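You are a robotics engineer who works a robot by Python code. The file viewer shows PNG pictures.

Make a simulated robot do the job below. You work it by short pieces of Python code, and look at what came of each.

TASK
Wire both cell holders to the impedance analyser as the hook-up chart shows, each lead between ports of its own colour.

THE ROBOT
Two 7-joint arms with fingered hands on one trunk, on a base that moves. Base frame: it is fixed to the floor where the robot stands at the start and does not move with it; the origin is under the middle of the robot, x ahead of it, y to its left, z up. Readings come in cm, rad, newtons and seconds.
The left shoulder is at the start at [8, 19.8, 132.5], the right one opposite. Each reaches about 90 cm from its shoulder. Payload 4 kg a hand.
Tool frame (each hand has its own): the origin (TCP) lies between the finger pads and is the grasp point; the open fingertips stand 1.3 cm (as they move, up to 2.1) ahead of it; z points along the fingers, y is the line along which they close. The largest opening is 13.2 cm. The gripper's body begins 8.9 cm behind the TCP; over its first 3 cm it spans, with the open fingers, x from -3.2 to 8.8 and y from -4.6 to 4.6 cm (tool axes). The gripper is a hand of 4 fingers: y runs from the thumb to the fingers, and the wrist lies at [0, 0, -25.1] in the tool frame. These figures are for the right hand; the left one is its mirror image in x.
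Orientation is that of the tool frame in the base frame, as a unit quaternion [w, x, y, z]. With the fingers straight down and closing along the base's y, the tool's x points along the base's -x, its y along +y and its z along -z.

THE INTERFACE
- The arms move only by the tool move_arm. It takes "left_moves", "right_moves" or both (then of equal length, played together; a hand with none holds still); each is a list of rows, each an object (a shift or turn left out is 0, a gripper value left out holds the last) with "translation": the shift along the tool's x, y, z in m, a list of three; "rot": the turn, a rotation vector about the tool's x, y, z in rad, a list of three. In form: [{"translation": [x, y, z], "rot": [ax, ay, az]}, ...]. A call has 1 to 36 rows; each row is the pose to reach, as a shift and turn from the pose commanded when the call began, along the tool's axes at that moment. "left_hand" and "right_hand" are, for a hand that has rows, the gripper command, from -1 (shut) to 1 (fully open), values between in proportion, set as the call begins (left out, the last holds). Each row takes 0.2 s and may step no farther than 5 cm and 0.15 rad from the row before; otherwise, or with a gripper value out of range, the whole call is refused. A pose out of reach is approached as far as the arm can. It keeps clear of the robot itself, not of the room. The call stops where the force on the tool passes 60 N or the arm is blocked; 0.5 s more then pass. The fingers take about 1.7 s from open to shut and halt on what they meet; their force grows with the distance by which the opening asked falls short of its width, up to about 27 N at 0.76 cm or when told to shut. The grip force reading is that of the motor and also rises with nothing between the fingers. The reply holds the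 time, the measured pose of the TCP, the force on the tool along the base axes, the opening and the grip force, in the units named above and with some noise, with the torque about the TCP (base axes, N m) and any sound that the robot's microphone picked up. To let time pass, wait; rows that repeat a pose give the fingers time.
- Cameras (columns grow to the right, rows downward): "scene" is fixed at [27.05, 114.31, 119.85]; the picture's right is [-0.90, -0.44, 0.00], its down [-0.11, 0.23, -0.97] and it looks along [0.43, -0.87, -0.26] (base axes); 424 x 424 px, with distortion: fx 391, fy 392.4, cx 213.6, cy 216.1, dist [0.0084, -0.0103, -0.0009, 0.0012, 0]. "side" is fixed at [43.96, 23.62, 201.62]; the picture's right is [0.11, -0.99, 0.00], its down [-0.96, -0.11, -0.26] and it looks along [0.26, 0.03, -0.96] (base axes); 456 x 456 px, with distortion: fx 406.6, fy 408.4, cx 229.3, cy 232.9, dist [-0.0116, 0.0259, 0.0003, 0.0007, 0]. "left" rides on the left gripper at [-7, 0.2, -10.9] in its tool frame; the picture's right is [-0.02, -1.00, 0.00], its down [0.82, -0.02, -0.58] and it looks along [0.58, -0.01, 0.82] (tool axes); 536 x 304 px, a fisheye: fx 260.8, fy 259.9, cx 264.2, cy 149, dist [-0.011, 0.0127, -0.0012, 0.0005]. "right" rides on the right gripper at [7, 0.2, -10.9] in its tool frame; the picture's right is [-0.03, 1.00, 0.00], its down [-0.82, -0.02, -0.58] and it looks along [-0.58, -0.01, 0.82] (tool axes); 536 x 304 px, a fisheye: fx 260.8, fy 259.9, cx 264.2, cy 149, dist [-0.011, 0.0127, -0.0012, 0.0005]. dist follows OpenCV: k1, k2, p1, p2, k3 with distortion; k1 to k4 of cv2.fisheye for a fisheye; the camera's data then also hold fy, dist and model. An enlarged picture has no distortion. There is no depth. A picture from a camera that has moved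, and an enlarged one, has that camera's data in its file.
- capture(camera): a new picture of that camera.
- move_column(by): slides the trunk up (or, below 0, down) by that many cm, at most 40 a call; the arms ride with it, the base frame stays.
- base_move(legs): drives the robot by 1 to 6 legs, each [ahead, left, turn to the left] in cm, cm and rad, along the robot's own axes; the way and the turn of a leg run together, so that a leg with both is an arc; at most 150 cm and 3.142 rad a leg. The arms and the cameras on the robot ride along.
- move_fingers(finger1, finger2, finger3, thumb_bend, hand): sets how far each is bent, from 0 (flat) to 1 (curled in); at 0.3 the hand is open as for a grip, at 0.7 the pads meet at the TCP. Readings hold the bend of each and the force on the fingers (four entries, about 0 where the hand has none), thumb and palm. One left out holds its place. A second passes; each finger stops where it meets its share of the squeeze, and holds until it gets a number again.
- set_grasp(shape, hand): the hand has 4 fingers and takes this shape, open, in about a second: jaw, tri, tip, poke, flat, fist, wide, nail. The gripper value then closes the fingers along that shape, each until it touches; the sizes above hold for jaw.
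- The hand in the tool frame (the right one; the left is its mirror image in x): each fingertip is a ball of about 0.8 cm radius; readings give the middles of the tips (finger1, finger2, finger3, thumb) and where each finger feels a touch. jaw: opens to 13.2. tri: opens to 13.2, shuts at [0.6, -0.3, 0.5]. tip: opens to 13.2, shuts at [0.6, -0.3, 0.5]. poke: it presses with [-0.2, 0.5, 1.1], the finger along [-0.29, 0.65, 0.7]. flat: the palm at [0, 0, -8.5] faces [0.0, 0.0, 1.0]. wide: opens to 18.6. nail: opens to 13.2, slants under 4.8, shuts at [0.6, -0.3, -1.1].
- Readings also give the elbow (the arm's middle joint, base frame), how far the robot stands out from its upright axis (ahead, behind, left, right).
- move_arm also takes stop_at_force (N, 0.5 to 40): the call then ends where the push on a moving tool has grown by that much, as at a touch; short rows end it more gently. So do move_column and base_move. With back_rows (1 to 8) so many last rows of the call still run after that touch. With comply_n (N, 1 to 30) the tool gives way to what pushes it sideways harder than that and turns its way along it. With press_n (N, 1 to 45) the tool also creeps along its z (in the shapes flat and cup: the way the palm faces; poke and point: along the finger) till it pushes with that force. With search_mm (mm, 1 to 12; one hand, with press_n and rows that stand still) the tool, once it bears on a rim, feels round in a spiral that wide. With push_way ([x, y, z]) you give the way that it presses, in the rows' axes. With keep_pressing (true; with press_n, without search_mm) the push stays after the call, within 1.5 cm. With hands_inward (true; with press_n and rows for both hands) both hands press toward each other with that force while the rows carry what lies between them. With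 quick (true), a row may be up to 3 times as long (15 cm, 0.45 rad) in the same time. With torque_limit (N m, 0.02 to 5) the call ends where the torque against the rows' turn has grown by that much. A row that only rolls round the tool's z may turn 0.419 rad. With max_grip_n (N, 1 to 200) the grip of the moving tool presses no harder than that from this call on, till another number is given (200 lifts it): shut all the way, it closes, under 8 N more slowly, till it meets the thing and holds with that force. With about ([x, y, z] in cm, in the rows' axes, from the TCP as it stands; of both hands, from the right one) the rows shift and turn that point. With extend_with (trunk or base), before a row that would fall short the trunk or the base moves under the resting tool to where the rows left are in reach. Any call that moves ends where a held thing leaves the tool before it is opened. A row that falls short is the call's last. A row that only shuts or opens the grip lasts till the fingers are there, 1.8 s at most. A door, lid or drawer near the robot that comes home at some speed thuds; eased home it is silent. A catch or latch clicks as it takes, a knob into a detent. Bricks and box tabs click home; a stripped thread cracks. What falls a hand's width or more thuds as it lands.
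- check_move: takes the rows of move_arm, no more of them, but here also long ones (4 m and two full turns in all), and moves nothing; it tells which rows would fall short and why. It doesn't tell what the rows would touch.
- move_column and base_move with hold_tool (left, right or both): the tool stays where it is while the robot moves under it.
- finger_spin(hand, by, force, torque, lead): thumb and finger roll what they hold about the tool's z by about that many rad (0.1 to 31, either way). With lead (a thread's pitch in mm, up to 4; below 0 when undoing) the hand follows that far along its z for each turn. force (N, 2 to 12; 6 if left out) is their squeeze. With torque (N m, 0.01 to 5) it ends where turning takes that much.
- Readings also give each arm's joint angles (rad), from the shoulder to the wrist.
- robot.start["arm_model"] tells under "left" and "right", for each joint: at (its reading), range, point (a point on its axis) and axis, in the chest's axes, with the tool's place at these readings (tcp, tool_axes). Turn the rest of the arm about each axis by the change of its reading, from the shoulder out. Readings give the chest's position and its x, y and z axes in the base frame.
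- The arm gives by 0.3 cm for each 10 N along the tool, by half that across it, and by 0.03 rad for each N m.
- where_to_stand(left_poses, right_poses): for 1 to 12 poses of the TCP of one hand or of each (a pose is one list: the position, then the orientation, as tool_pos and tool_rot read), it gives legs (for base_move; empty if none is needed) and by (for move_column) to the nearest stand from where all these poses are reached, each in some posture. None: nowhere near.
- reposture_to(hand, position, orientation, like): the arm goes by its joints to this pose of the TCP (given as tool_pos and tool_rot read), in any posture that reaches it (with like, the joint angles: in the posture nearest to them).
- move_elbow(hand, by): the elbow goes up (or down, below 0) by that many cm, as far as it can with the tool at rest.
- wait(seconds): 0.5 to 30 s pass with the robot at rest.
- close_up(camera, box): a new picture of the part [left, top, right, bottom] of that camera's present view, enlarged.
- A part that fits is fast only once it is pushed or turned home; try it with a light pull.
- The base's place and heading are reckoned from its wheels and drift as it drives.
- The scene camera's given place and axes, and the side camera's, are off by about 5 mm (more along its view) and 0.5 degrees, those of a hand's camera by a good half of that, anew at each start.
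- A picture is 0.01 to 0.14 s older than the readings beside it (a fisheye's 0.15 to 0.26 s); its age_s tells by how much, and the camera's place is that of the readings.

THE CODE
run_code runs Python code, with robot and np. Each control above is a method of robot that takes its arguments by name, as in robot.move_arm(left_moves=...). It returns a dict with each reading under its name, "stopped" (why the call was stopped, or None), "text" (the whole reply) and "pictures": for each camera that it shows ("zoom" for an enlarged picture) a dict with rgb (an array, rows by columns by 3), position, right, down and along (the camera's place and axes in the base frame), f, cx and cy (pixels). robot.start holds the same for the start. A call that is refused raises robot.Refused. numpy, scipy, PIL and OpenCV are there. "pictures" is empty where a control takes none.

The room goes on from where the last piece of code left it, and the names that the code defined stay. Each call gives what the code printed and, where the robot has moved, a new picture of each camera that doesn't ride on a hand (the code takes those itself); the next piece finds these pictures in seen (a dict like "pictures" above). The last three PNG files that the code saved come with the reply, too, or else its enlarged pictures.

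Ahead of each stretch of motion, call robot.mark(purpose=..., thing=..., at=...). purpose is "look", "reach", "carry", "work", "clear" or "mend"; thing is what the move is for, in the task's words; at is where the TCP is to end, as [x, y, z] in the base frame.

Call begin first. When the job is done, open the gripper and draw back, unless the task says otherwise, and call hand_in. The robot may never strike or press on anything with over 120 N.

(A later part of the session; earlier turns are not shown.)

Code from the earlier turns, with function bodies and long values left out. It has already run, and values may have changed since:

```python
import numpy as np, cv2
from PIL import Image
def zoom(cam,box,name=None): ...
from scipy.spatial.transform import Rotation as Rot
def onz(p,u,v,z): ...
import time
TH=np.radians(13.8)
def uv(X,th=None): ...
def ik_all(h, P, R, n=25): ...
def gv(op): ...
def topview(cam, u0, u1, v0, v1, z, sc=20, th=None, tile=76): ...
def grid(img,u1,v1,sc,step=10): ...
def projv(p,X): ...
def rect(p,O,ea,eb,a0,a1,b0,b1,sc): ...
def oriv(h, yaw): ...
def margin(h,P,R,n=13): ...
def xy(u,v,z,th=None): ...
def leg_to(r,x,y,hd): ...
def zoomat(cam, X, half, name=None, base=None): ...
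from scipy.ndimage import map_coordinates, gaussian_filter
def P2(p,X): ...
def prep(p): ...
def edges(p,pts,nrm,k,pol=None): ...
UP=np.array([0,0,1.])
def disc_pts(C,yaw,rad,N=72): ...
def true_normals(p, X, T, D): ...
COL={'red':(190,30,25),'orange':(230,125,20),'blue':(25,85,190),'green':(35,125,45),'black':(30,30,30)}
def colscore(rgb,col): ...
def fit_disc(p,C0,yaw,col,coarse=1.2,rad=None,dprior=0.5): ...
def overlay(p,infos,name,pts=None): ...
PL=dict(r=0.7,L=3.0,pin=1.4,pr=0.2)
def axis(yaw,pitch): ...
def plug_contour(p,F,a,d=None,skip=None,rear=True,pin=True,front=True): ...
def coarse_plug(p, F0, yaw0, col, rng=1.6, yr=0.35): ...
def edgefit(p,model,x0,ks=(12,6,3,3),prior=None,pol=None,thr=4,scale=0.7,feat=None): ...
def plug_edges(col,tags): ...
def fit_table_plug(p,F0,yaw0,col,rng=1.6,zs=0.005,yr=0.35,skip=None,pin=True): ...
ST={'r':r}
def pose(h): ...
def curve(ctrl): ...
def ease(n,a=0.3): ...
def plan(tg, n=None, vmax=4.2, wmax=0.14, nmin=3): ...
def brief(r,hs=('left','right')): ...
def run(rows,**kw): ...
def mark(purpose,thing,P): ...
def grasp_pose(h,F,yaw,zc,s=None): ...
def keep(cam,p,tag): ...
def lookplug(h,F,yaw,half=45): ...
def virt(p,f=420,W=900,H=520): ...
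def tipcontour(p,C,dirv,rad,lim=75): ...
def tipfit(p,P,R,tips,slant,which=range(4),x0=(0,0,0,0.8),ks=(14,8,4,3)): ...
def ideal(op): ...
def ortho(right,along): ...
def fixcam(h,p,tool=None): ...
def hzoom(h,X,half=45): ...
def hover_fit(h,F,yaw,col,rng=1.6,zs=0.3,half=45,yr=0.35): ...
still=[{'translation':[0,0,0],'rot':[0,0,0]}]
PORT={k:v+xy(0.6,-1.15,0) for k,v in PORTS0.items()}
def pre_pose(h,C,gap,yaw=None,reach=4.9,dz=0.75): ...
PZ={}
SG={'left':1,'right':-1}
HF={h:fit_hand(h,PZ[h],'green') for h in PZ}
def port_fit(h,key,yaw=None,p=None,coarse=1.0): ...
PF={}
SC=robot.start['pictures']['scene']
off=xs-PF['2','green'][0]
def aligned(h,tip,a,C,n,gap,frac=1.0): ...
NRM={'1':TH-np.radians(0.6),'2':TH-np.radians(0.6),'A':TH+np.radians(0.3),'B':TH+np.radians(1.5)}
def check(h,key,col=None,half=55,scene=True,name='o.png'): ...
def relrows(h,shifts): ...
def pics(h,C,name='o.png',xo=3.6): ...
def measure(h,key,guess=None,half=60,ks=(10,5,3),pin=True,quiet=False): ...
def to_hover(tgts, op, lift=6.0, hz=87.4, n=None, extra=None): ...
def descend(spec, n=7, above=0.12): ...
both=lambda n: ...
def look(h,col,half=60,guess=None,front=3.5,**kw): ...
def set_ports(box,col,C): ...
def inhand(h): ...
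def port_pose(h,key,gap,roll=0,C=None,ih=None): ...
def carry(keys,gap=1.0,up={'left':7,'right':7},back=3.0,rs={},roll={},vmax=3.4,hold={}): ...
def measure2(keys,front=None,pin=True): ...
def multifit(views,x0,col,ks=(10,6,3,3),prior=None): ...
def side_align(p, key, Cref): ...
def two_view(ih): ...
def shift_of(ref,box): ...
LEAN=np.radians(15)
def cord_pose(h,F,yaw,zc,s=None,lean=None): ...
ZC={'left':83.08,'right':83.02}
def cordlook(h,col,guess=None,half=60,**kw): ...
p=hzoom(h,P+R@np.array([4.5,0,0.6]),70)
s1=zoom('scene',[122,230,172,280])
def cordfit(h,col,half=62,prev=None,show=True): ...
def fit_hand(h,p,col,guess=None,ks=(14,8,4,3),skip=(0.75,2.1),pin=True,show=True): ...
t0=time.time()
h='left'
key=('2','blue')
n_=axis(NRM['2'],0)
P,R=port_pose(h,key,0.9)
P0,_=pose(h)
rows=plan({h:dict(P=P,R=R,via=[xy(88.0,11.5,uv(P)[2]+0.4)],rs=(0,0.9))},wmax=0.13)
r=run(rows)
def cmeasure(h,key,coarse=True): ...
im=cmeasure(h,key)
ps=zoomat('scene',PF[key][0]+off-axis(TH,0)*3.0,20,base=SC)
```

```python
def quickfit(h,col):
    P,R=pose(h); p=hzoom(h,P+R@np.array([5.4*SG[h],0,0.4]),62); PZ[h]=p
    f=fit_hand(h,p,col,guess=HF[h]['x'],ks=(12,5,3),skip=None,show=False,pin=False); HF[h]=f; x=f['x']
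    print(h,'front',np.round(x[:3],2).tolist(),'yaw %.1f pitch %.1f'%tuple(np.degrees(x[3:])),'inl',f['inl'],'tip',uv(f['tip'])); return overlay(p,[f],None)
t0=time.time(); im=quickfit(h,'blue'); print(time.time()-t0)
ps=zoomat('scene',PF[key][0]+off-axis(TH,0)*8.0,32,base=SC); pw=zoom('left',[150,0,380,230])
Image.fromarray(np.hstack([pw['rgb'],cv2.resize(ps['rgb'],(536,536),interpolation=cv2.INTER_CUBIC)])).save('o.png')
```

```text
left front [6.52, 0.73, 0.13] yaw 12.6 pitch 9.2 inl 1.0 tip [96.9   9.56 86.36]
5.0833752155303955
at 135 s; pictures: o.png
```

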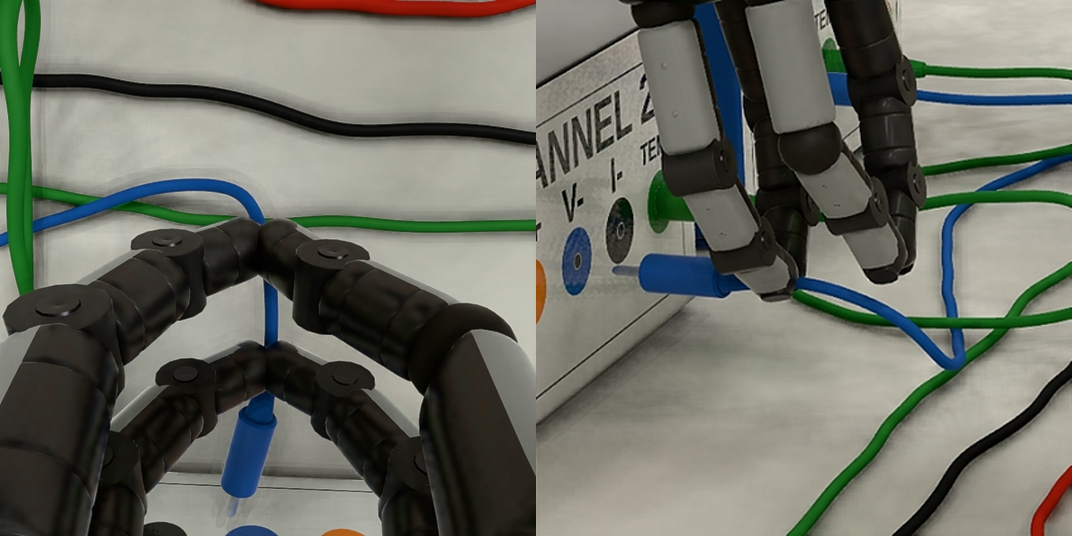

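```python
def aligned(h,tip,a,C,n,gap,frac=1.0):
    P,R=pose(h); w=np.cross(a,n); s=np.linalg.norm(w); Q=Rot.from_rotvec(w/max(s,1e-9)*np.arcsin(s)*frac).as_matrix()
    return C-gap*n+Q@(P-tip), Q@R
P,R=aligned(h,HF[h]['tip'],HF[h]['a'],PF[key][0],n_,0.35)
mark('work','blue plug into channel 2',P+n_*1.75)
r=run(plan({h:dict(P=P,R=R)},nmin=4))
def near(h,key):
    # one picture: plug and port together
    P,R=pose(h); p=hzoom(h,P+R@np.array([6.2*SG[h],0,0.2]),58); PZ[h]=p
    f=fit_hand(h,p,key[1],guess=HF[h]['x'],ks=(16,8,4,3),skip=None,show=False,pin=False); HF[h]=f; x=f['x']
    C,inf=fit_disc(p,PF[key][0] if key in PF else PORT[key],NRM[key[0]],key[1],coarse=0.6,dprior=0.1); PF[key]=(C,inf)
    print(h,'front',np.round(x[:3],2).tolist(),'yaw %.1f pitch %.1f'%tuple(np.degrees(x[3:])),'inl',f['inl'],inf['inl'],'| world yaw %.1f pitch %.1f'%(np.degrees(np.arctan2(f['a'][1],f['a'][0])-NRM[key[0]]),np.degrees(np.arcsin(f['a'][2]))),'port',uv(C),'hole-tip',uv(C-f['tip']))
    return overlay(p,[f,inf],None,pts=[P2(p,C)])
def scene_at(C,back=3.0,half=20):
    return cv2.resize(zoomat('scene',C+off-axis(TH,0)*back,half,base=SC)['rgb'],(536,536),interpolation=cv2.INTER_CUBIC)
Image.fromarray(np.hstack([near(h,key),scene_at(PF[key][0])])).save('o.png')
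```

```text
t 137.0 stopped: None
  left uvz [89.47  9.87 88.13] yaw 12.0 zax [-0.164, -0.039] F [-1.43  0.45 -0.1 ] op 0.01 grip 16.3 [0.0, 0.0, 0.0, 0.0, 0.0, 0.0]
left front [6.54, 0.72, 0.22] yaw 12.5 pitch 7.9 inl 1.0 0.97 | world yaw 0.3 pitch -1.5 port [97.69 10.51 86.9 ] hole-tip [0.39 0.01 0.12]
at 139 s; pictures: scene, side, o.png
```

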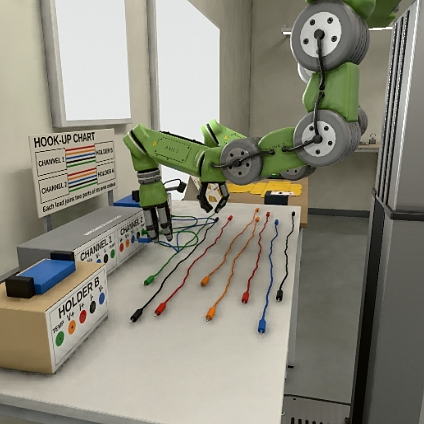

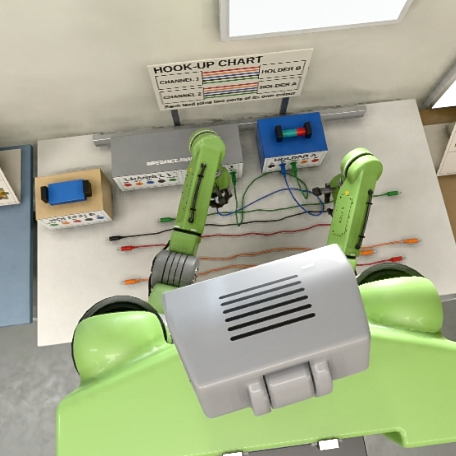

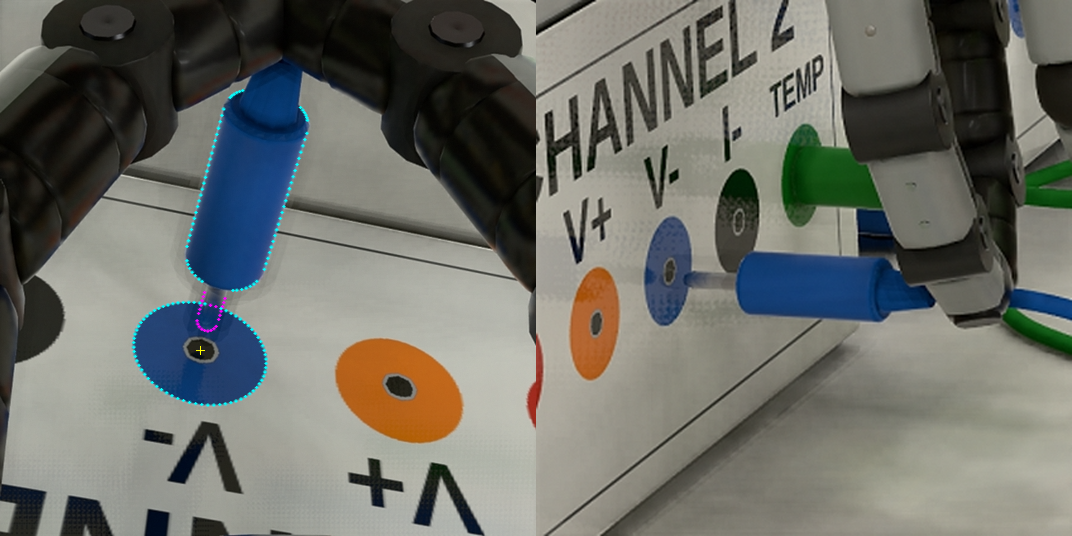

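```python
def push(h,key,over=0.85,stop=12,extra=(0,0,0)):
    n=axis(NRM[key[0]],0); d=PF[key][0]-HF[h]['tip']; gap=d@n; lat=d-gap*n+xy(*extra); tot=gap+PL['pin']+over
    ds=list(np.arange(0.1,gap+0.5,0.18)); ds+=list(np.arange(ds[-1]+0.13,tot,0.13))+[tot]*2
    P0,_=pose(h); r=run(relrows(h,[lat+n*s for s in ds]),stop_at_force=stop); print('   moved',uv(pose(h)[0]-P0),'of',round(tot,2),'rows',len(ds)); return r
r=push(h,key); print(r['left_fingertips'])
P,R=pose(h); p=hzoom(h,P+R@np.array([5.0*SG[h],0,0.2]),58)
Image.fromarray(np.hstack([p['rgb'],scene_at(PF[key][0])])).save('o.png')
```

```text
t 144.4 stopped: stopped in row 16 (left hand): the force on the tool changed by as much as was asked; the commanded pose now lies on the row's line, as far along as the tool got
  left uvz [91.22  9.92 88.23] yaw 12.2 zax [-0.168, -0.039] F [-5.97  0.44  1.  ] op 0.01 grip 16.0 [0.1, 0.0, 0.0, 0.0, 0.1, 0.0]
  >> stopped in row 16 (left hand): the force on the tool changed by as much as was asked; the commanded pose now lies on the row's line, as far along as the tool got
   moved [1.75 0.04 0.1 ] of 2.65 rows 21
[[-1.78, 0.55, 0.78], [1.79, 0.32, 0.54], [1.84, -0.44, 0.58], [-1.85, -0.32, 0.55]]
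at 146 s; pictures: scene, side, o.png
```

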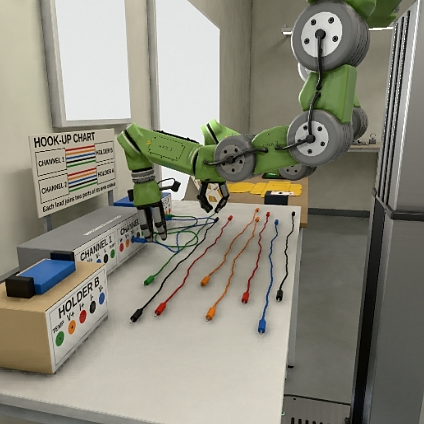

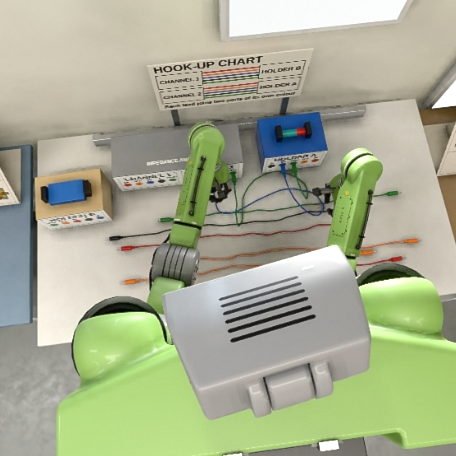

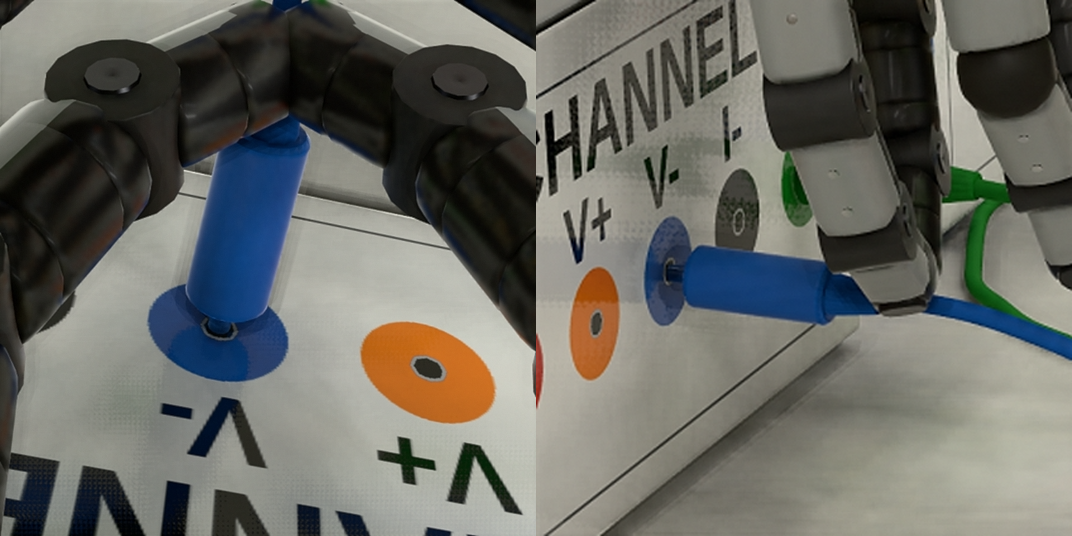

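```python
P0,_=pose(h); sh=[UP*0.22*min(1,i/2)+n_*0.12*max(0,i-1) for i in range(1,14)]
r=run(relrows(h,sh+[sh[-1]]),stop_at_force=13); print('moved',uv(pose(h)[0]-P0),r['left_fingertips'])
P,R=pose(h); p=hzoom(h,P+R@np.array([4.6*SG[h],0,0.2]),58)
Image.fromarray(np.hstack([p['rgb'],scene_at(PF[key][0])])).save('o.png')
```

```text
t 150.7 stopped: stopped in row 11 (left hand): the force on the tool changed by as much as was asked; the commanded pose now lies on the row's line, as far along as the tool got
  left uvz [91.77  9.93 88.38] yaw 12.2 zax [-0.172, -0.039] F [-6.21  0.7  -0.2 ] op 0.01 grip 15.9 [0.1, 0.1, 0.0, 0.0, 0.0, 0.1]
  >> heard: snap
  >> stopped in row 11 (left hand): the force on the tool changed by as much as was asked; the commanded pose now lies on the row's line, as far along as the tool got
moved [0.55 0.01 0.15] [[-1.78, 0.55, 0.78], [1.81, 0.17, 0.48], [1.84, -0.44, 0.58], [-1.85, -0.32, 0.55]]
at 152 s; pictures: scene, side, o.png
```

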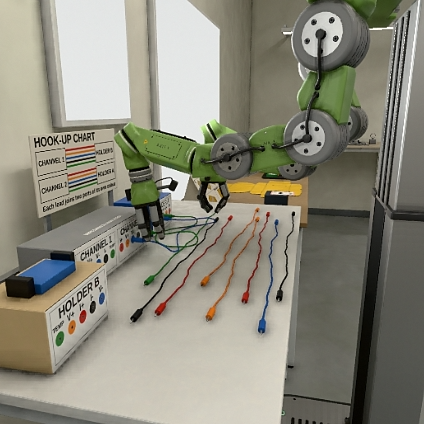

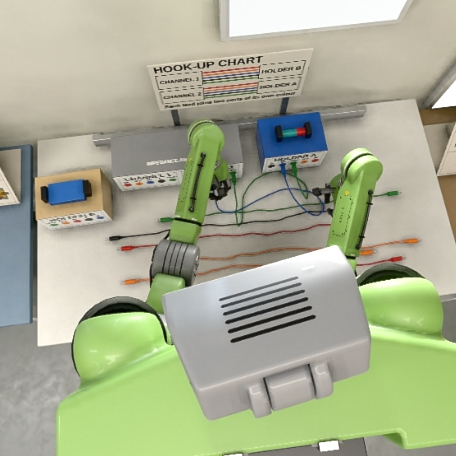

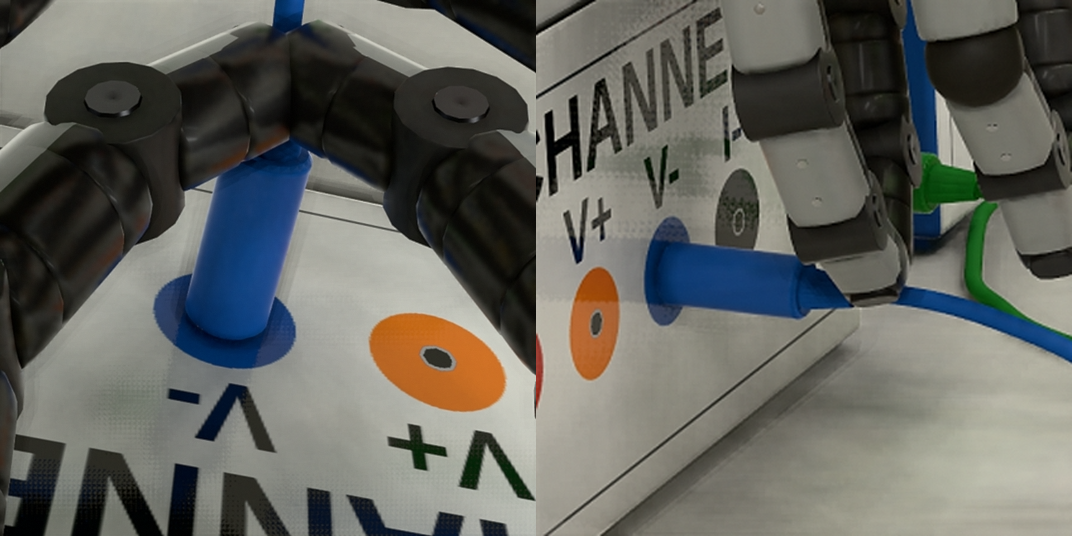

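```python
P0,_=pose(h); mark('work','blue plug in channel 2, light pull',P0-n_*0.3)
r=run(relrows(h,[-n_*d for d in (0.2,0.4,0.6,0.6,0.6)])); print('pull',uv(r['left_mean force']),'moved',uv(pose(h)[0]-P0))
Image.fromarray(scene_at(PF[key][0])).save('o2.png')
SC_=4.5
def to_hover(tgts,lift=6.0,above=4.2,n=None,stills=2,shift={}):
    # tgts: hand -> (F, yaw, lean); let go, rise clear and go over the next plugs' cords
    tg={}
    for h,(F,yaw,lean) in tgts.items():
        P0,_=pose(h); P,R=cord_pose(h,F,yaw,ZC[h]+above,lean=lean); P=P+shift.get(h,0); a=uv(P0); b=uv(P); d=np.sign(b[1]-a[1])
        if a[2]<89 and a[0]>80 and np.linalg.norm(P-P0)>6:
            tg[h]=dict(P=P,R=R,via=[xy(a[0]-0.3,a[1],a[2]+lift),xy(min(a[0]-3,(a[0]+b[0])/2),a[1]*0.6+b[1]*0.4,a[2]+lift),xy(b[0],b[1]-d*1.0,b[2]+3.5)],rs=(0.2,0.95))
        else: tg[h]=dict(P=P,R=R)
    rows=plan(tg,n=n)
    for k in rows: rows[k]=still*stills+rows[k]
    c=robot.check_move(**rows)['text'].split('\n'); print(len(rows[k]),[l for l in c if 'fingertips' not in l])
    return rows,tg
TG={'left':(xy(83.05,43.2,82.68),TH+np.pi/2,np.radians(9)),'right':(xy(83.5,-30.8,82.68),TH-np.pi/2,np.radians(17))}
rows,tg=to_hover(TG,shift={'left':xy(-0.3,-1.2,0)})
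mark('reach','ends of the first black lead',tg['left']['P'])
r=run(rows,left_hand=gv(1.3))
def hover2(TG,col,rng=1.4):
    X={}; ims=[]
    for h,(F,yaw,lean) in TG.items():
        p=hzoom(h,np.array(F)-2.6*axis(yaw,0),62); x,inf=fit_table_plug(p,F,yaw,col,zs=0.03,rng=rng,pin=False); X[h]=x; PZ[h]=p
        print(h,'plug front',uv(x[:3]),'yaw %.1f'%np.degrees(x[3]-TH),'inl',inf['inl'])
        a=axis(x[3],0); marks=[P2(p,x[:3]-a*s+np.cross(UP,a)*k+UP*dz) for s,dz in ((SC_,-0.6),(SC_+3.5,-0.2)) for k in (-1.45,1.45)]
        ims.append(overlay(p,[inf],None,pts=marks))
    Image.fromarray(np.hstack(ims)).save('o.png'); return X
X=hover2(TG,'black')
pw=fixcam('left',zoom('left',[120,120,304,304],'lw'))
```

```text
t 153.7 stopped: None
  left uvz [91.43  9.95 88.52] yaw 12.1 zax [-0.162, -0.042] F [5.31 0.24 0.4 ] op 0.01 grip 15.5 [0.0, 0.0, 0.0, 0.0, 0.1, 0.0]
pull [ 4.49  0.06 -0.2 ] moved [-0.33  0.02  0.14]
20 ['every row is in reach']
t 161.8 stopped: None
  left uvz [82.67 35.73 88.06] yaw 89.7 zax [-0.004, -0.157] F [-0.15  0.24 -0.4 ] op 1.36 grip 0.1 [0.0, 0.0, 0.1, 0.0, 0.0, 0.1]
  right uvz [ 83.44 -24.8   88.16] yaw -90.1 zax [-0.002, 0.288] F [0.07 0.7  0.1 ] op 1.39 grip 0.1 [0.0, 0.1, 0.0, 0.0, 0.1, 0.0]
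left plug front [83.2  43.46 82.68] yaw 90.6 inl 0.77
right plug front [ 83.41 -30.82  82.63] yaw -89.5 inl 0.73
at 162 s; pictures: scene, side, o2.png, o.png, lw.png
```

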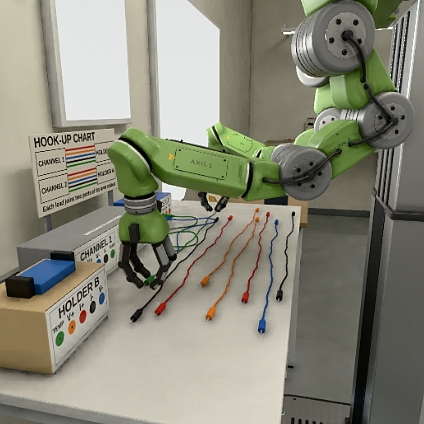

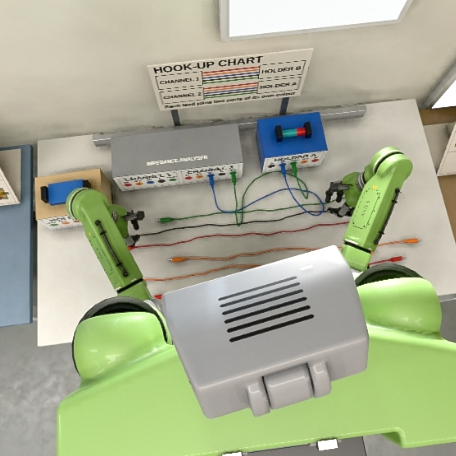

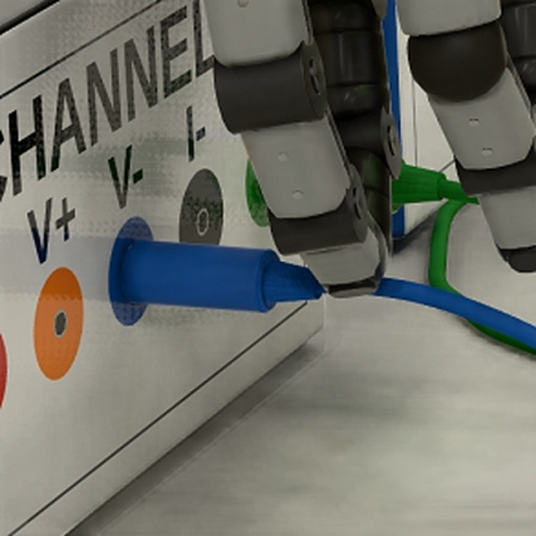

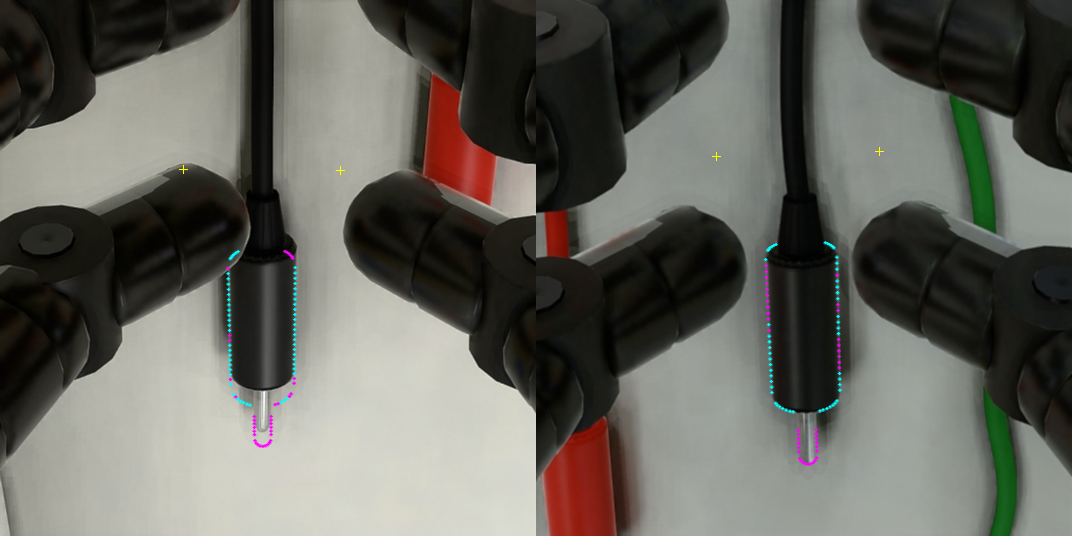

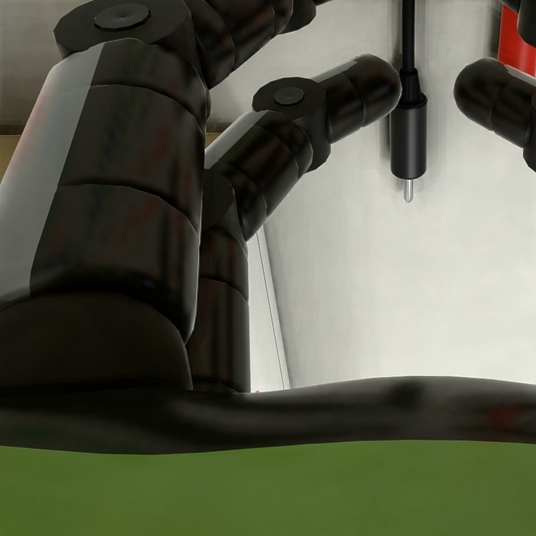

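```python
def plug_edges(col,tags):
    tags=np.array(tags); body=np.isin(tags,['side','front','rear'])
    def f(p,pts,nrm,k,pol):
        off,st=edges(p,pts,nrm,k,None)
        if col!='black': c_=np.array(COL[col],float); c_-=c_.mean(); o2,s2=edges(p,pts,nrm,k,-c_); s2=s2*1.5
        else:
            if '_log' not in p: p['_log']=dict(p,_f=40*np.log(prep(p)+12))
            o2,s2=edges(p['_log'],pts,nrm,k,(1,1,1))
        return np.where(body,o2,off),np.where(body,s2,st)
    return f
ims=[]
for h,F0 in (('left',xy(83.2,43.13,82.68)),('right',X['right'][:3])):
    x,inf=fit_table_plug(PZ[h],F0,X[h][3],'black',zs=0.03,rng=0,pin=False); X[h]=x; print(h,uv(x[:3]),np.degrees(x[3]-TH),inf['inl']); ims.append(overlay(PZ[h],[inf],None))
Image.fromarray(np.hstack(ims)).save('o.png')
print('B side foot',uv(onz(pw,10,134,82.3)),'panel foot',uv(onz(pw,263,232,82.5)),uv(onz(pw,290,385,82.5)))
pr=fixcam('right',zoom('right',[170,0,360,190]))
a=axis(X['right'][3],0); marks=[P2(pr,X['right'][:3]-a*s+np.cross(UP,a)*k+UP*dz) for s,dz in ((SC_,-0.6),(SC_+3.45,0.0)) for k in (-1.5,0,1.5)]
overlay(pr,[],'o2.png',pts=marks);
```

```text
left [83.2  43.08 82.67] 90.72159449214587 0.65
right [ 83.41 -30.84  82.58] -89.33509870814599 0.58
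B side foot [97.2 42.1 82.3] panel foot [88.72 46.2  82.5 ] [88.41 54.94 82.5 ]
at 162 s; pictures: o.png, o2.png
```

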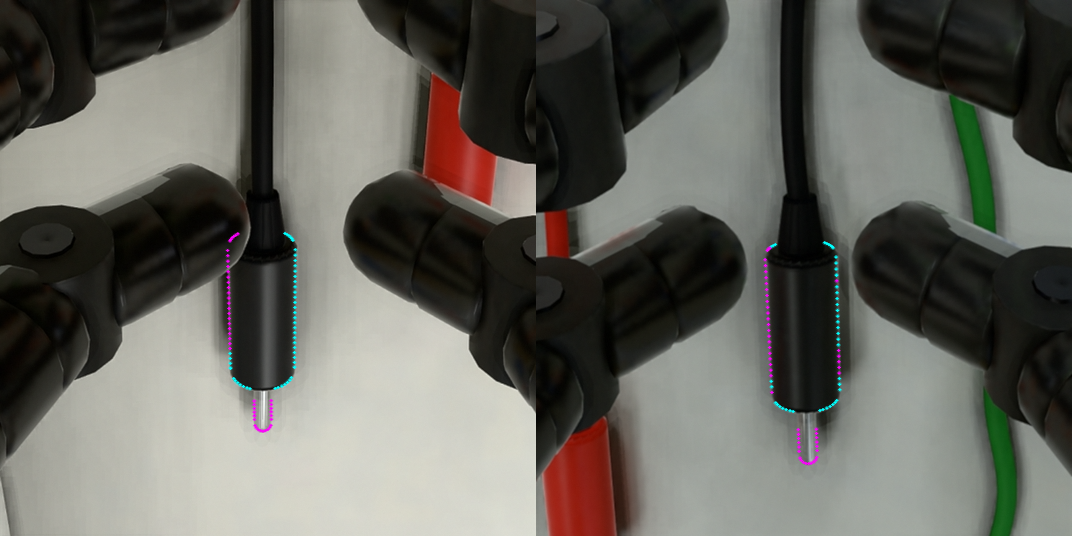

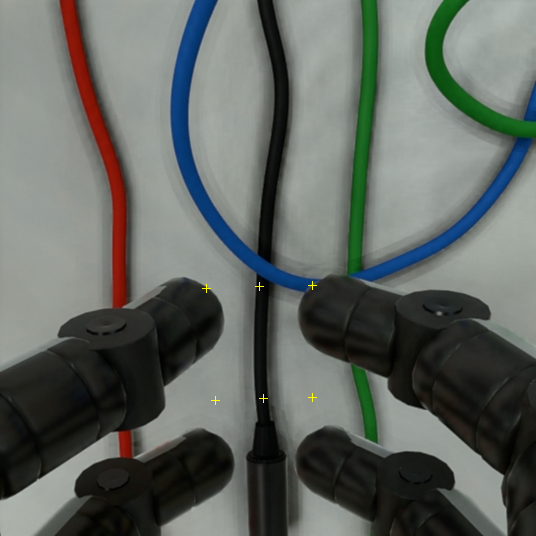

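```python
def grab(X,TG,purpose='reach',thing='cord behind the plug',above=0.05):
    tg={}
    for h,x in X.items():
        P,R=cord_pose(h,x[:3],x[3],ZC[h]-0.08*(1-TG[h][2]/LEAN)+above,lean=TG[h][2]); tg[h]=dict(P=P,R=R,via=[P+UP*2.6],rs=(0,0.6))
    mark(purpose,thing,list(tg.values())[0]['P'])
    r=run(plan(tg,n=7)); hs=[h+'_moves' for h in X]
    r=run({k:still*2 for k in hs},press_n=3)
    for h in X: P,R=pose(h); print('   tip centre z %.2f'%(P+R@np.array([1.8*SG[h],0,0.5]))[2],r.get(h+'_touch'))
    return r
def shut(X):
    r=run({h+'_moves':still*3 for h in X},max_grip_n=16,**{h+'_hand':-1 for h in X})
    for h in X: print('  ',r[h+'_fingertips'],r.get(h+'_touch'))
    return r
r=grab(X,TG,thing='ends of the first black lead')
```

```text
t 163.6 stopped: None
  left uvz [83.16 37.1  83.77] yaw 91.0 zax [0.005, -0.157] F [-0.56 -0.17  0.1 ] op 1.36 grip 0.1 [0.0, 0.3, 0.0, 0.0, 0.1, 0.1]
  right uvz [ 83.42 -24.88  84.17] yaw -88.9 zax [-0.002, 0.294] F [-0.29  0.48  0.3 ] op 1.39 grip 0.0 [0.0, 0.0, 0.0, 0.1, 0.0, 0.0]
t 164.3 stopped: None
  left uvz [83.18 37.1  83.72] yaw 91.0 zax [0.007, -0.155] F [0.36 0.22 2.1 ] op 1.36 grip 0.1 [0.0, 2.1, 0.0, 0.0, 0.0, 0.1]
  right uvz [ 83.45 -24.66  84.02] yaw -88.9 zax [-0.002, 0.294] F [ 0.15 -0.65  0.8 ] op 1.39 grip 0.1 [0.1, 0.0, 0.5, 0.0, 0.0, 0.0]
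   tip centre z 82.95 [None, [2.27, 1.31, 1.45], None, None]
   tip centre z 83.01 [None, None, [-2.32, -1.33, 1.39], None]
at 164 s; pictures: scene, side
```

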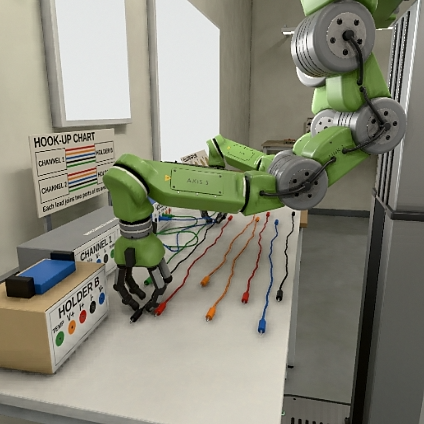

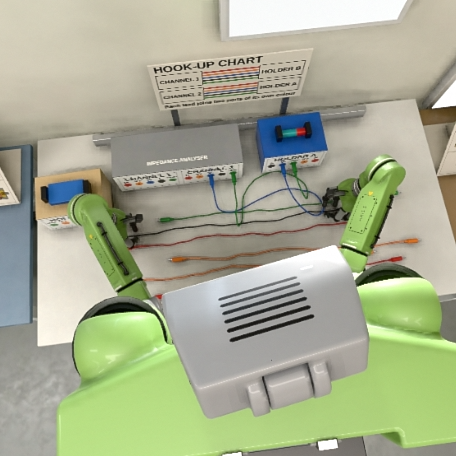

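```python
def shut(X,down=0.05):
    rows={}
    for h in X: rows.update(relrows(h,[-UP*down]*3))
    r=run(rows,max_grip_n=16,**{h+'_hand':-1 for h in X})
    for h in X: print('  ',r[h+'_fingertips'],r.get(h+'_touch'))
    return r
r=shut(X)
def lift(X,col,thing,up=3.5):
    tg={h:dict(P=pose(h)[0]+UP*up-axis(X[h][3],0)*0.5) for h in X}
    mark('carry',thing,list(tg.values())[0]['P']); r=run(plan(tg,n=4))
    Image.fromarray(np.hstack([cordfit(h,col) for h in X])).save('o.png'); return r
r=lift(X,'black','first black lead')
pr=zoom('right',[170,0,360,190],'rw')
```

```text
t 169.9 stopped: None
  left uvz [83.12 37.07 83.74] yaw 90.9 zax [0.001, -0.152] F [-0.22 -0.05  5.  ] op 0.0 grip 16.1 [0.1, 4.8, 8.6, 0.0, 0.1, 0.0]
  right uvz [ 83.48 -24.63  84.03] yaw -88.9 zax [-0.001, 0.293] F [ 0.03 -0.32  2.4 ] op 0.01 grip 15.9 [0.0, 6.7, 4.7, 0.0, 0.0, 0.1]
   [[-1.77, 0.41, 0.65], [1.83, 0.35, 0.53], [1.75, -0.53, 0.5], [-1.83, -0.33, 0.52]] [None, [2.17, 0.13, 0.66], [2.1, -0.32, 0.92], None]
   [[1.77, 0.66, 0.58], [-1.81, 0.52, 0.6], [-1.76, -0.42, 0.46], [1.77, -0.21, 0.51]] [None, [-2.31, 0.3, 0.81], [-2.1, -0.02, 0.51], None]
t 171.5 stopped: None
  left uvz [83.24 36.32 86.9 ] yaw 90.9 zax [0.002, -0.156] F [-0.19  0.05 -0.4 ] op 0.0 grip 15.5 [0.0, 0.0, 0.0, 0.1, 0.0, 0.0]
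  right uvz [ 83.38 -24.24  87.51] yaw -89.1 zax [-0.001, 0.293] F [ 0.24 -0.27 -0.9 ] op 0.01 grip 15.4 [0.0, 0.0, 0.1, 0.1, 0.1, 0.0]
left in hand: front [6.44, 0.24, 0.87] yaw 5.2 pitch 1.3 z at pinch 0.97 inl 0.89 | world yaw 85.6 pitch -7.6 tip [83.49 43.95 84.85]
right in hand: front [6.87, -0.66, 1.49] yaw -8.4 pitch -6.9 z at pinch 0.87 inl 0.84 | world yaw -98.2 pitch -23.8 tip [ 82.65 -31.66  83.5 ]
at 175 s; pictures: scene, side, o.png, rw.png
```

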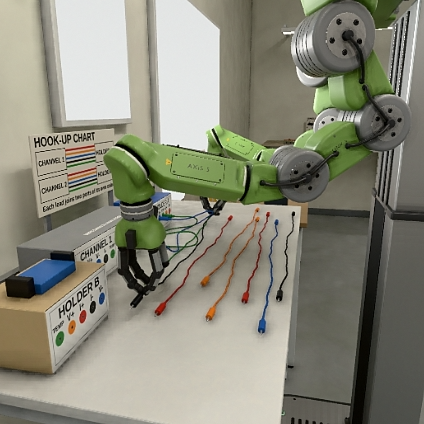

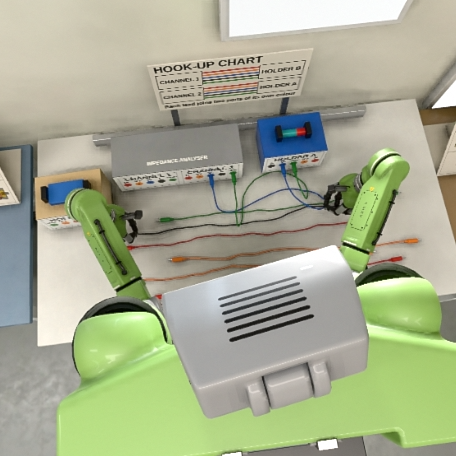

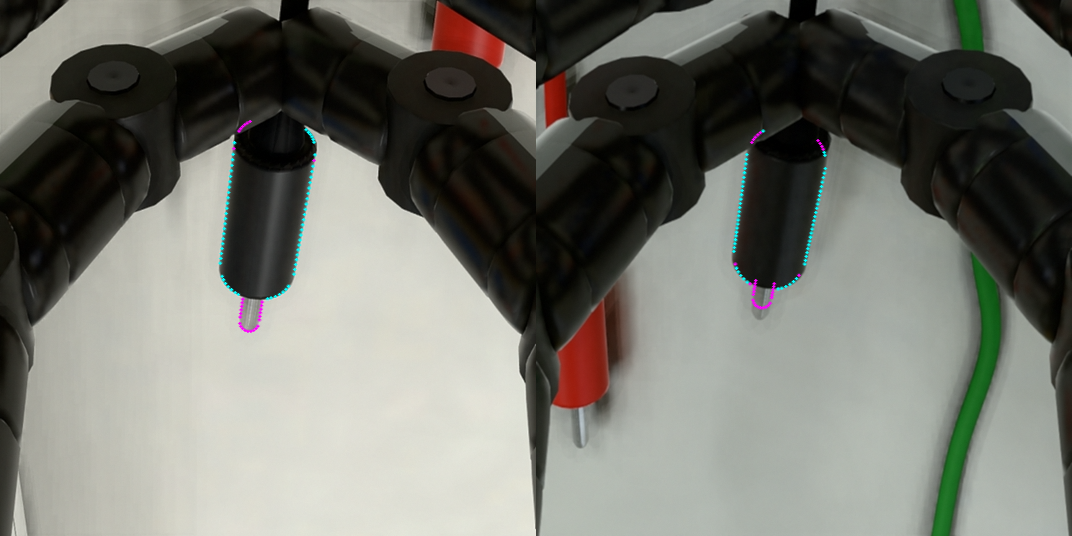

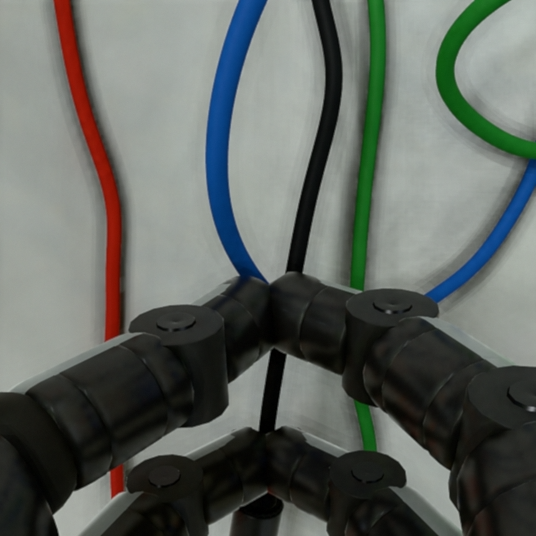

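```python
ims=[]
for h,g in (('left',HF['left']['x']),('right',[6.7,-0.62,0.95,np.radians(-8),0.0])):
    f=fit_hand(h,PZ[h],'black',guess=g,ks=(10,6,4,3),skip=None,pin=True); HF[h]=f; ims.append(overlay(PZ[h],[f],None))
Image.fromarray(np.hstack(ims)).save('o0.png')
set_ports('2','blue',xy(97.75,10.45,86.82)); set_ports('A','blue',xy(98.6,-11.62,86.85))
def carry(keys,gap=1.2,top={},back=3.5,rs={},vmax=3.4,via={}):
    tg={}
    for h,key in keys.items():
        P0,_=pose(h); P,R=port_pose(h,key,gap); a=uv(P0); b=uv(P); d=np.sign(b[1]-a[1]); zt=top.get(h,b[2]+6)
        v=via.get(h) or [xy(a[0],a[1]+d*1.0,zt),xy(min(b[0]-back,a[0]*0.4+b[0]*0.6),b[1]-d*0.5,zt),xy(b[0]-0.8,b[1],b[2]+2.5)]
        tg[h]=dict(P=P,R=R,via=v,rs=rs.get(h,(0.05,0.78)))
    rows=plan(tg,vmax=vmax,wmax=0.13)
    c=robot.check_move(**rows)['text'].split('\n'); print(len(list(rows.values())[0]),[l for l in c if 'fingertips' not in l])
    for h in tg: print(h,np.array([uv(p) for p,_ in ST['plan'][h]])[1::3].round(1).tolist())
    return rows,tg
KEYS={'left':('2','black'),'right':('A','black')}
rows,tg=carry(KEYS,top={'left':94,'right':94.5})
```

```text
left in hand: front [6.44, 0.24, 0.87] yaw 5.2 pitch 1.2 inl 0.92 tip [83.49 43.95 84.85]
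right in hand: front [6.87, -0.66, 1.5] yaw -8.3 pitch -7.7 inl 0.82 tip [ 82.66 -31.65  83.48]
26 ['every row is in reach']
left [[83.2, 36.2, 87.4], [83.3, 35.0, 90.0], [83.6, 30.4, 92.9], [84.0, 24.5, 93.9], [84.4, 18.5, 94.0], [85.0, 12.5, 93.7], [86.4, 7.1, 92.3], [88.3, 6.8, 88.9], [88.7, 6.8, 87.8]]
right [[83.4, -24.2, 87.9], [83.4, -23.7, 89.8], [83.7, -21.6, 92.8], [84.2, -17.9, 94.4], [84.8, -13.9, 94.4], [85.8, -10.0, 93.6], [87.7, -8.7, 90.6], [88.7, -8.6, 88.2], [88.9, -8.6, 87.4]]
at 177 s; pictures: scene, side, o0.png
```

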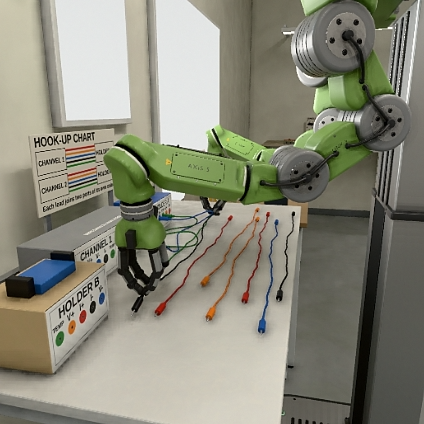

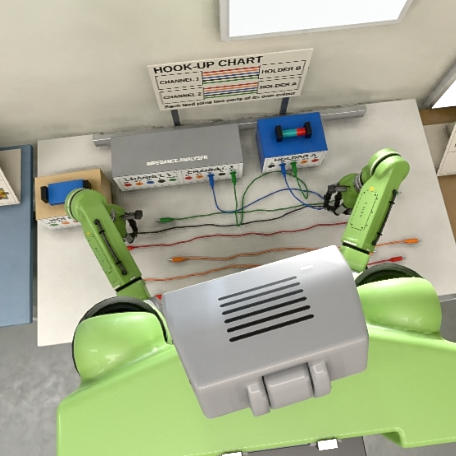

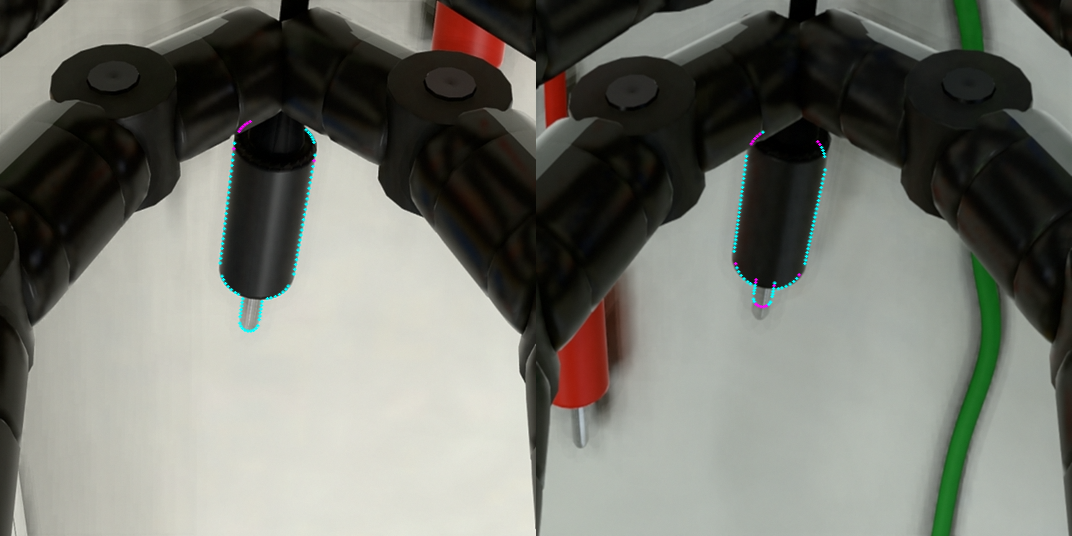

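```python
def plug_edges(col,tags,log=False):
    tags=np.array(tags); body=np.isin(tags,['side','front','rear']); r2=tags=='rear2'
    def f(p,pts,nrm,k,pol):
        off,st=edges(p,pts,nrm,k,None)
        if col!='black': c_=np.array(COL[col],float); c_-=c_.mean(); o2,s2=edges(p,pts,nrm,k,-c_); s2=s2*1.5
        else:
            if '_log' not in p: p['_log']=dict(p,_f=40*np.log(prep(p)+6))
            o2,s2=edges(p['_log'] if log else p,pts,nrm,k,(1,1,1))
            if r2.any(): o3,s3=edges(p['_log'],pts,nrm,k,(-1,-1,-1)); off=np.where(r2,o3,off); st=np.where(r2,s3*1.5,st)
        return np.where(body,o2,off),np.where(body,s2,st)
    return f
def contour2(p,F,a,col,skip,pin):
    X,Xo,w,tags=plug_contour(p,F,a,skip=skip,pin=pin,rear=(col!='black'))
    if col=='black':
        wv=p['position']-F; e1=wv-(wv@a)*a; e1/=np.linalg.norm(e1); e2=np.cross(a,e1); ph=np.radians(np.linspace(-55,55,15))
        n=np.cos(ph)[:,None]*e1+np.sin(ph)[:,None]*e2; X2=F-(PL['L']-0.03)*a+(PL['r']-0.01)*n
        X=np.vstack([X,X2]); Xo=np.vstack([Xo,true_normals(p,X2,np.cross(a,n),np.tile(-a,(15,1)))]); w=np.r_[w,np.ones(15)]; tags=tags+['rear2']*15
    return X,Xo,w,tags
def fit_hand(h,p,col,guess=None,ks=(14,8,4,3),skip=None,pin=True,show=True):
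    P,R=p['tool']; s=SG[h]
    def fa(x):
        a=np.array([s*np.cos(x[3])*np.cos(x[4]),np.sin(x[3])*np.cos(x[4]),-np.sin(x[4])])
        return P+R@np.array([s*x[0],x[1],x[2]]),R@a
    g=np.array(guess,float); tags=contour2(p,*fa(g),col,skip,pin)[3]
    x,inf=edgefit(p,lambda x:contour2(p,*fa(x),col,skip,pin)[:3],g,ks=ks,feat=plug_edges(col,tags),prior=lambda y:np.array([(y[2]+np.tan(y[4])*(y[0]-1.8)-0.92)/0.15]))
    F,a=fa(x); inf.update(F=F,a=a,tip=F+PL['pin']*a,x=x)
    if show: print(h,'in hand: front',np.round(x[:3],2).tolist(),'yaw %.1f pitch %.1f'%tuple(np.degrees(x[3:])),'z at pinch %.2f'%(x[2]+np.tan(x[4])*(x[0]-1.8)),'inl',inf['inl'],'tip',uv(inf['tip']))
    return inf
def fit_table_plug(p,F0,yaw0,col,rng=1.6,zs=0.005,yr=0.35,skip=None,pin=True):
    F,yaw=coarse_plug(p,F0,yaw0,col,rng,yr) if rng else (np.array(F0,float),yaw0); z0=F[2]
    sc=p['f']/np.linalg.norm(F-p['position']); tags=contour2(p,F,axis(yaw,0),col,skip,pin)[3]
    return edgefit(p,lambda x:contour2(p,x[:3],axis(x[3],0),col,skip,pin)[:3],[*F,yaw],ks=(max(4,0.3*sc),max(3,0.12*sc),3,3),prior=lambda y:np.array([(y[2]-z0)/zs]),feat=plug_edges(col,tags,log=True))
ims=[]
for h,g in (('left',HF['left']['x']),('right',[6.3,-0.62,0.85,np.radians(-8),0.02])):
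    f=fit_hand(h,PZ[h],'black',guess=g,ks=(10,6,4,3),pin=False); HF[h]=f; ims.append(overlay(PZ[h],[f],None))
Image.fromarray(cv2.resize(np.hstack([i[60:380,130:400] for i in ims]),None,fx=2,fy=2,interpolation=cv2.INTER_CUBIC)).save('o0.png')
```

```text
left in hand: front [6.35, 0.24, 0.78] yaw 5.0 pitch 0.3 z at pinch 0.80 inl 1.0 tip [83.48 43.86 84.93]
right in hand: front [6.46, -0.64, 1.1] yaw -9.2 pitch 1.2 z at pinch 1.19 inl 0.91 tip [ 82.65 -31.45  84.19]
at 177 s; pictures: o0.png
```

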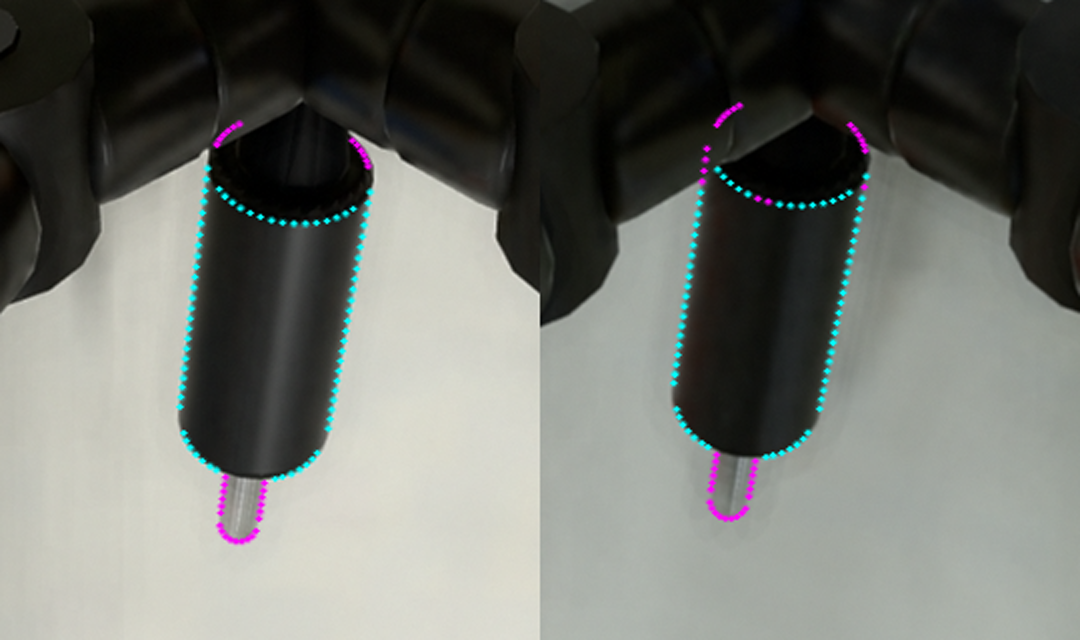

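```python
rows,tg=carry(KEYS,top={'left':94,'right':94.5})
mark('carry','first black lead',tg['left']['P'])
r=run(rows)
def arrive(KEYS):
    ims=[]
    for h,key in KEYS.items():
        im=cordfit(h,key[1],prev=HF[h]['x']); p=PZ[h]
        p2=hzoom(h,PORT[key],50); C,inf=fit_disc(p2,PORT[key],NRM[key[0]],key[1],coarse=0.8,dprior=0.2); PF[key]=(C,inf)
        print('   port',uv(C),'inl',inf['inl'],'hole-tip',uv(C-HF[h]['tip'])); q=P2(p,C); cv2.drawMarker(im,(int(q[0]),int(q[1])),(255,255,0),cv2.MARKER_CROSS,9,1); ims.append(im)
    Image.fromarray(np.hstack(ims)).save('o.png')
arrive(KEYS)
zoom('scene',[120,195,215,275],'c1');
```

```text
26 ['every row is in reach']
left [[83.2, 36.2, 87.4], [83.3, 35.0, 90.0], [83.6, 30.4, 92.9], [84.0, 24.4, 93.9], [84.5, 18.4, 94.0], [85.1, 12.4, 93.7], [86.5, 7.1, 92.2], [88.4, 6.8, 88.7], [88.8, 6.8, 87.6]]
right [[83.4, -24.2, 87.9], [83.4, -23.7, 89.7], [83.7, -21.7, 92.8], [84.3, -18.1, 94.4], [85.1, -14.2, 94.5], [86.2, -10.4, 93.9], [88.2, -8.8, 91.2], [89.3, -8.7, 88.8], [89.5, -8.7, 88.1]]
t 184.9 stopped: None
  left uvz [88.79  7.07 87.74] yaw 4.4 zax [-0.002, 0.0] F [-0.02 -0.51  0.4 ] op 0.0 grip 16.0 [0.0, 0.1, 0.1, 0.1, 0.0, 0.0]
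  right uvz [89.57 -8.62 88.16] yaw 9.5 zax [-0.026, 0.005] F [-0.05 -0.19 -0.2 ] op 0.01 grip 16.2 [0.0, 0.0, 0.1, 0.0, 0.0, 0.1]
left in hand: front [7.67, -0.13, 2.35] yaw -1.5 pitch -11.0 z at pinch 1.21 inl 0.62 | world yaw 5.9 pitch -11.1 tip [97.8   7.93 85.1 ]
   port [97.77  7.16 86.8 ] inl 1.0 hole-tip [-0.04 -0.77  1.69]
right in hand: front [7.36, -0.09, 2.75] yaw -0.7 pitch -16.7 z at pinch 1.08 inl 0.68 | world yaw 8.9 pitch -18.1 tip [98.09 -7.28 84.79]
   port [98.55 -8.14 86.86] inl 1.0 hole-tip [ 0.46 -0.86  2.07]
at 187 s; pictures: scene, side, o.png, c1.png
```

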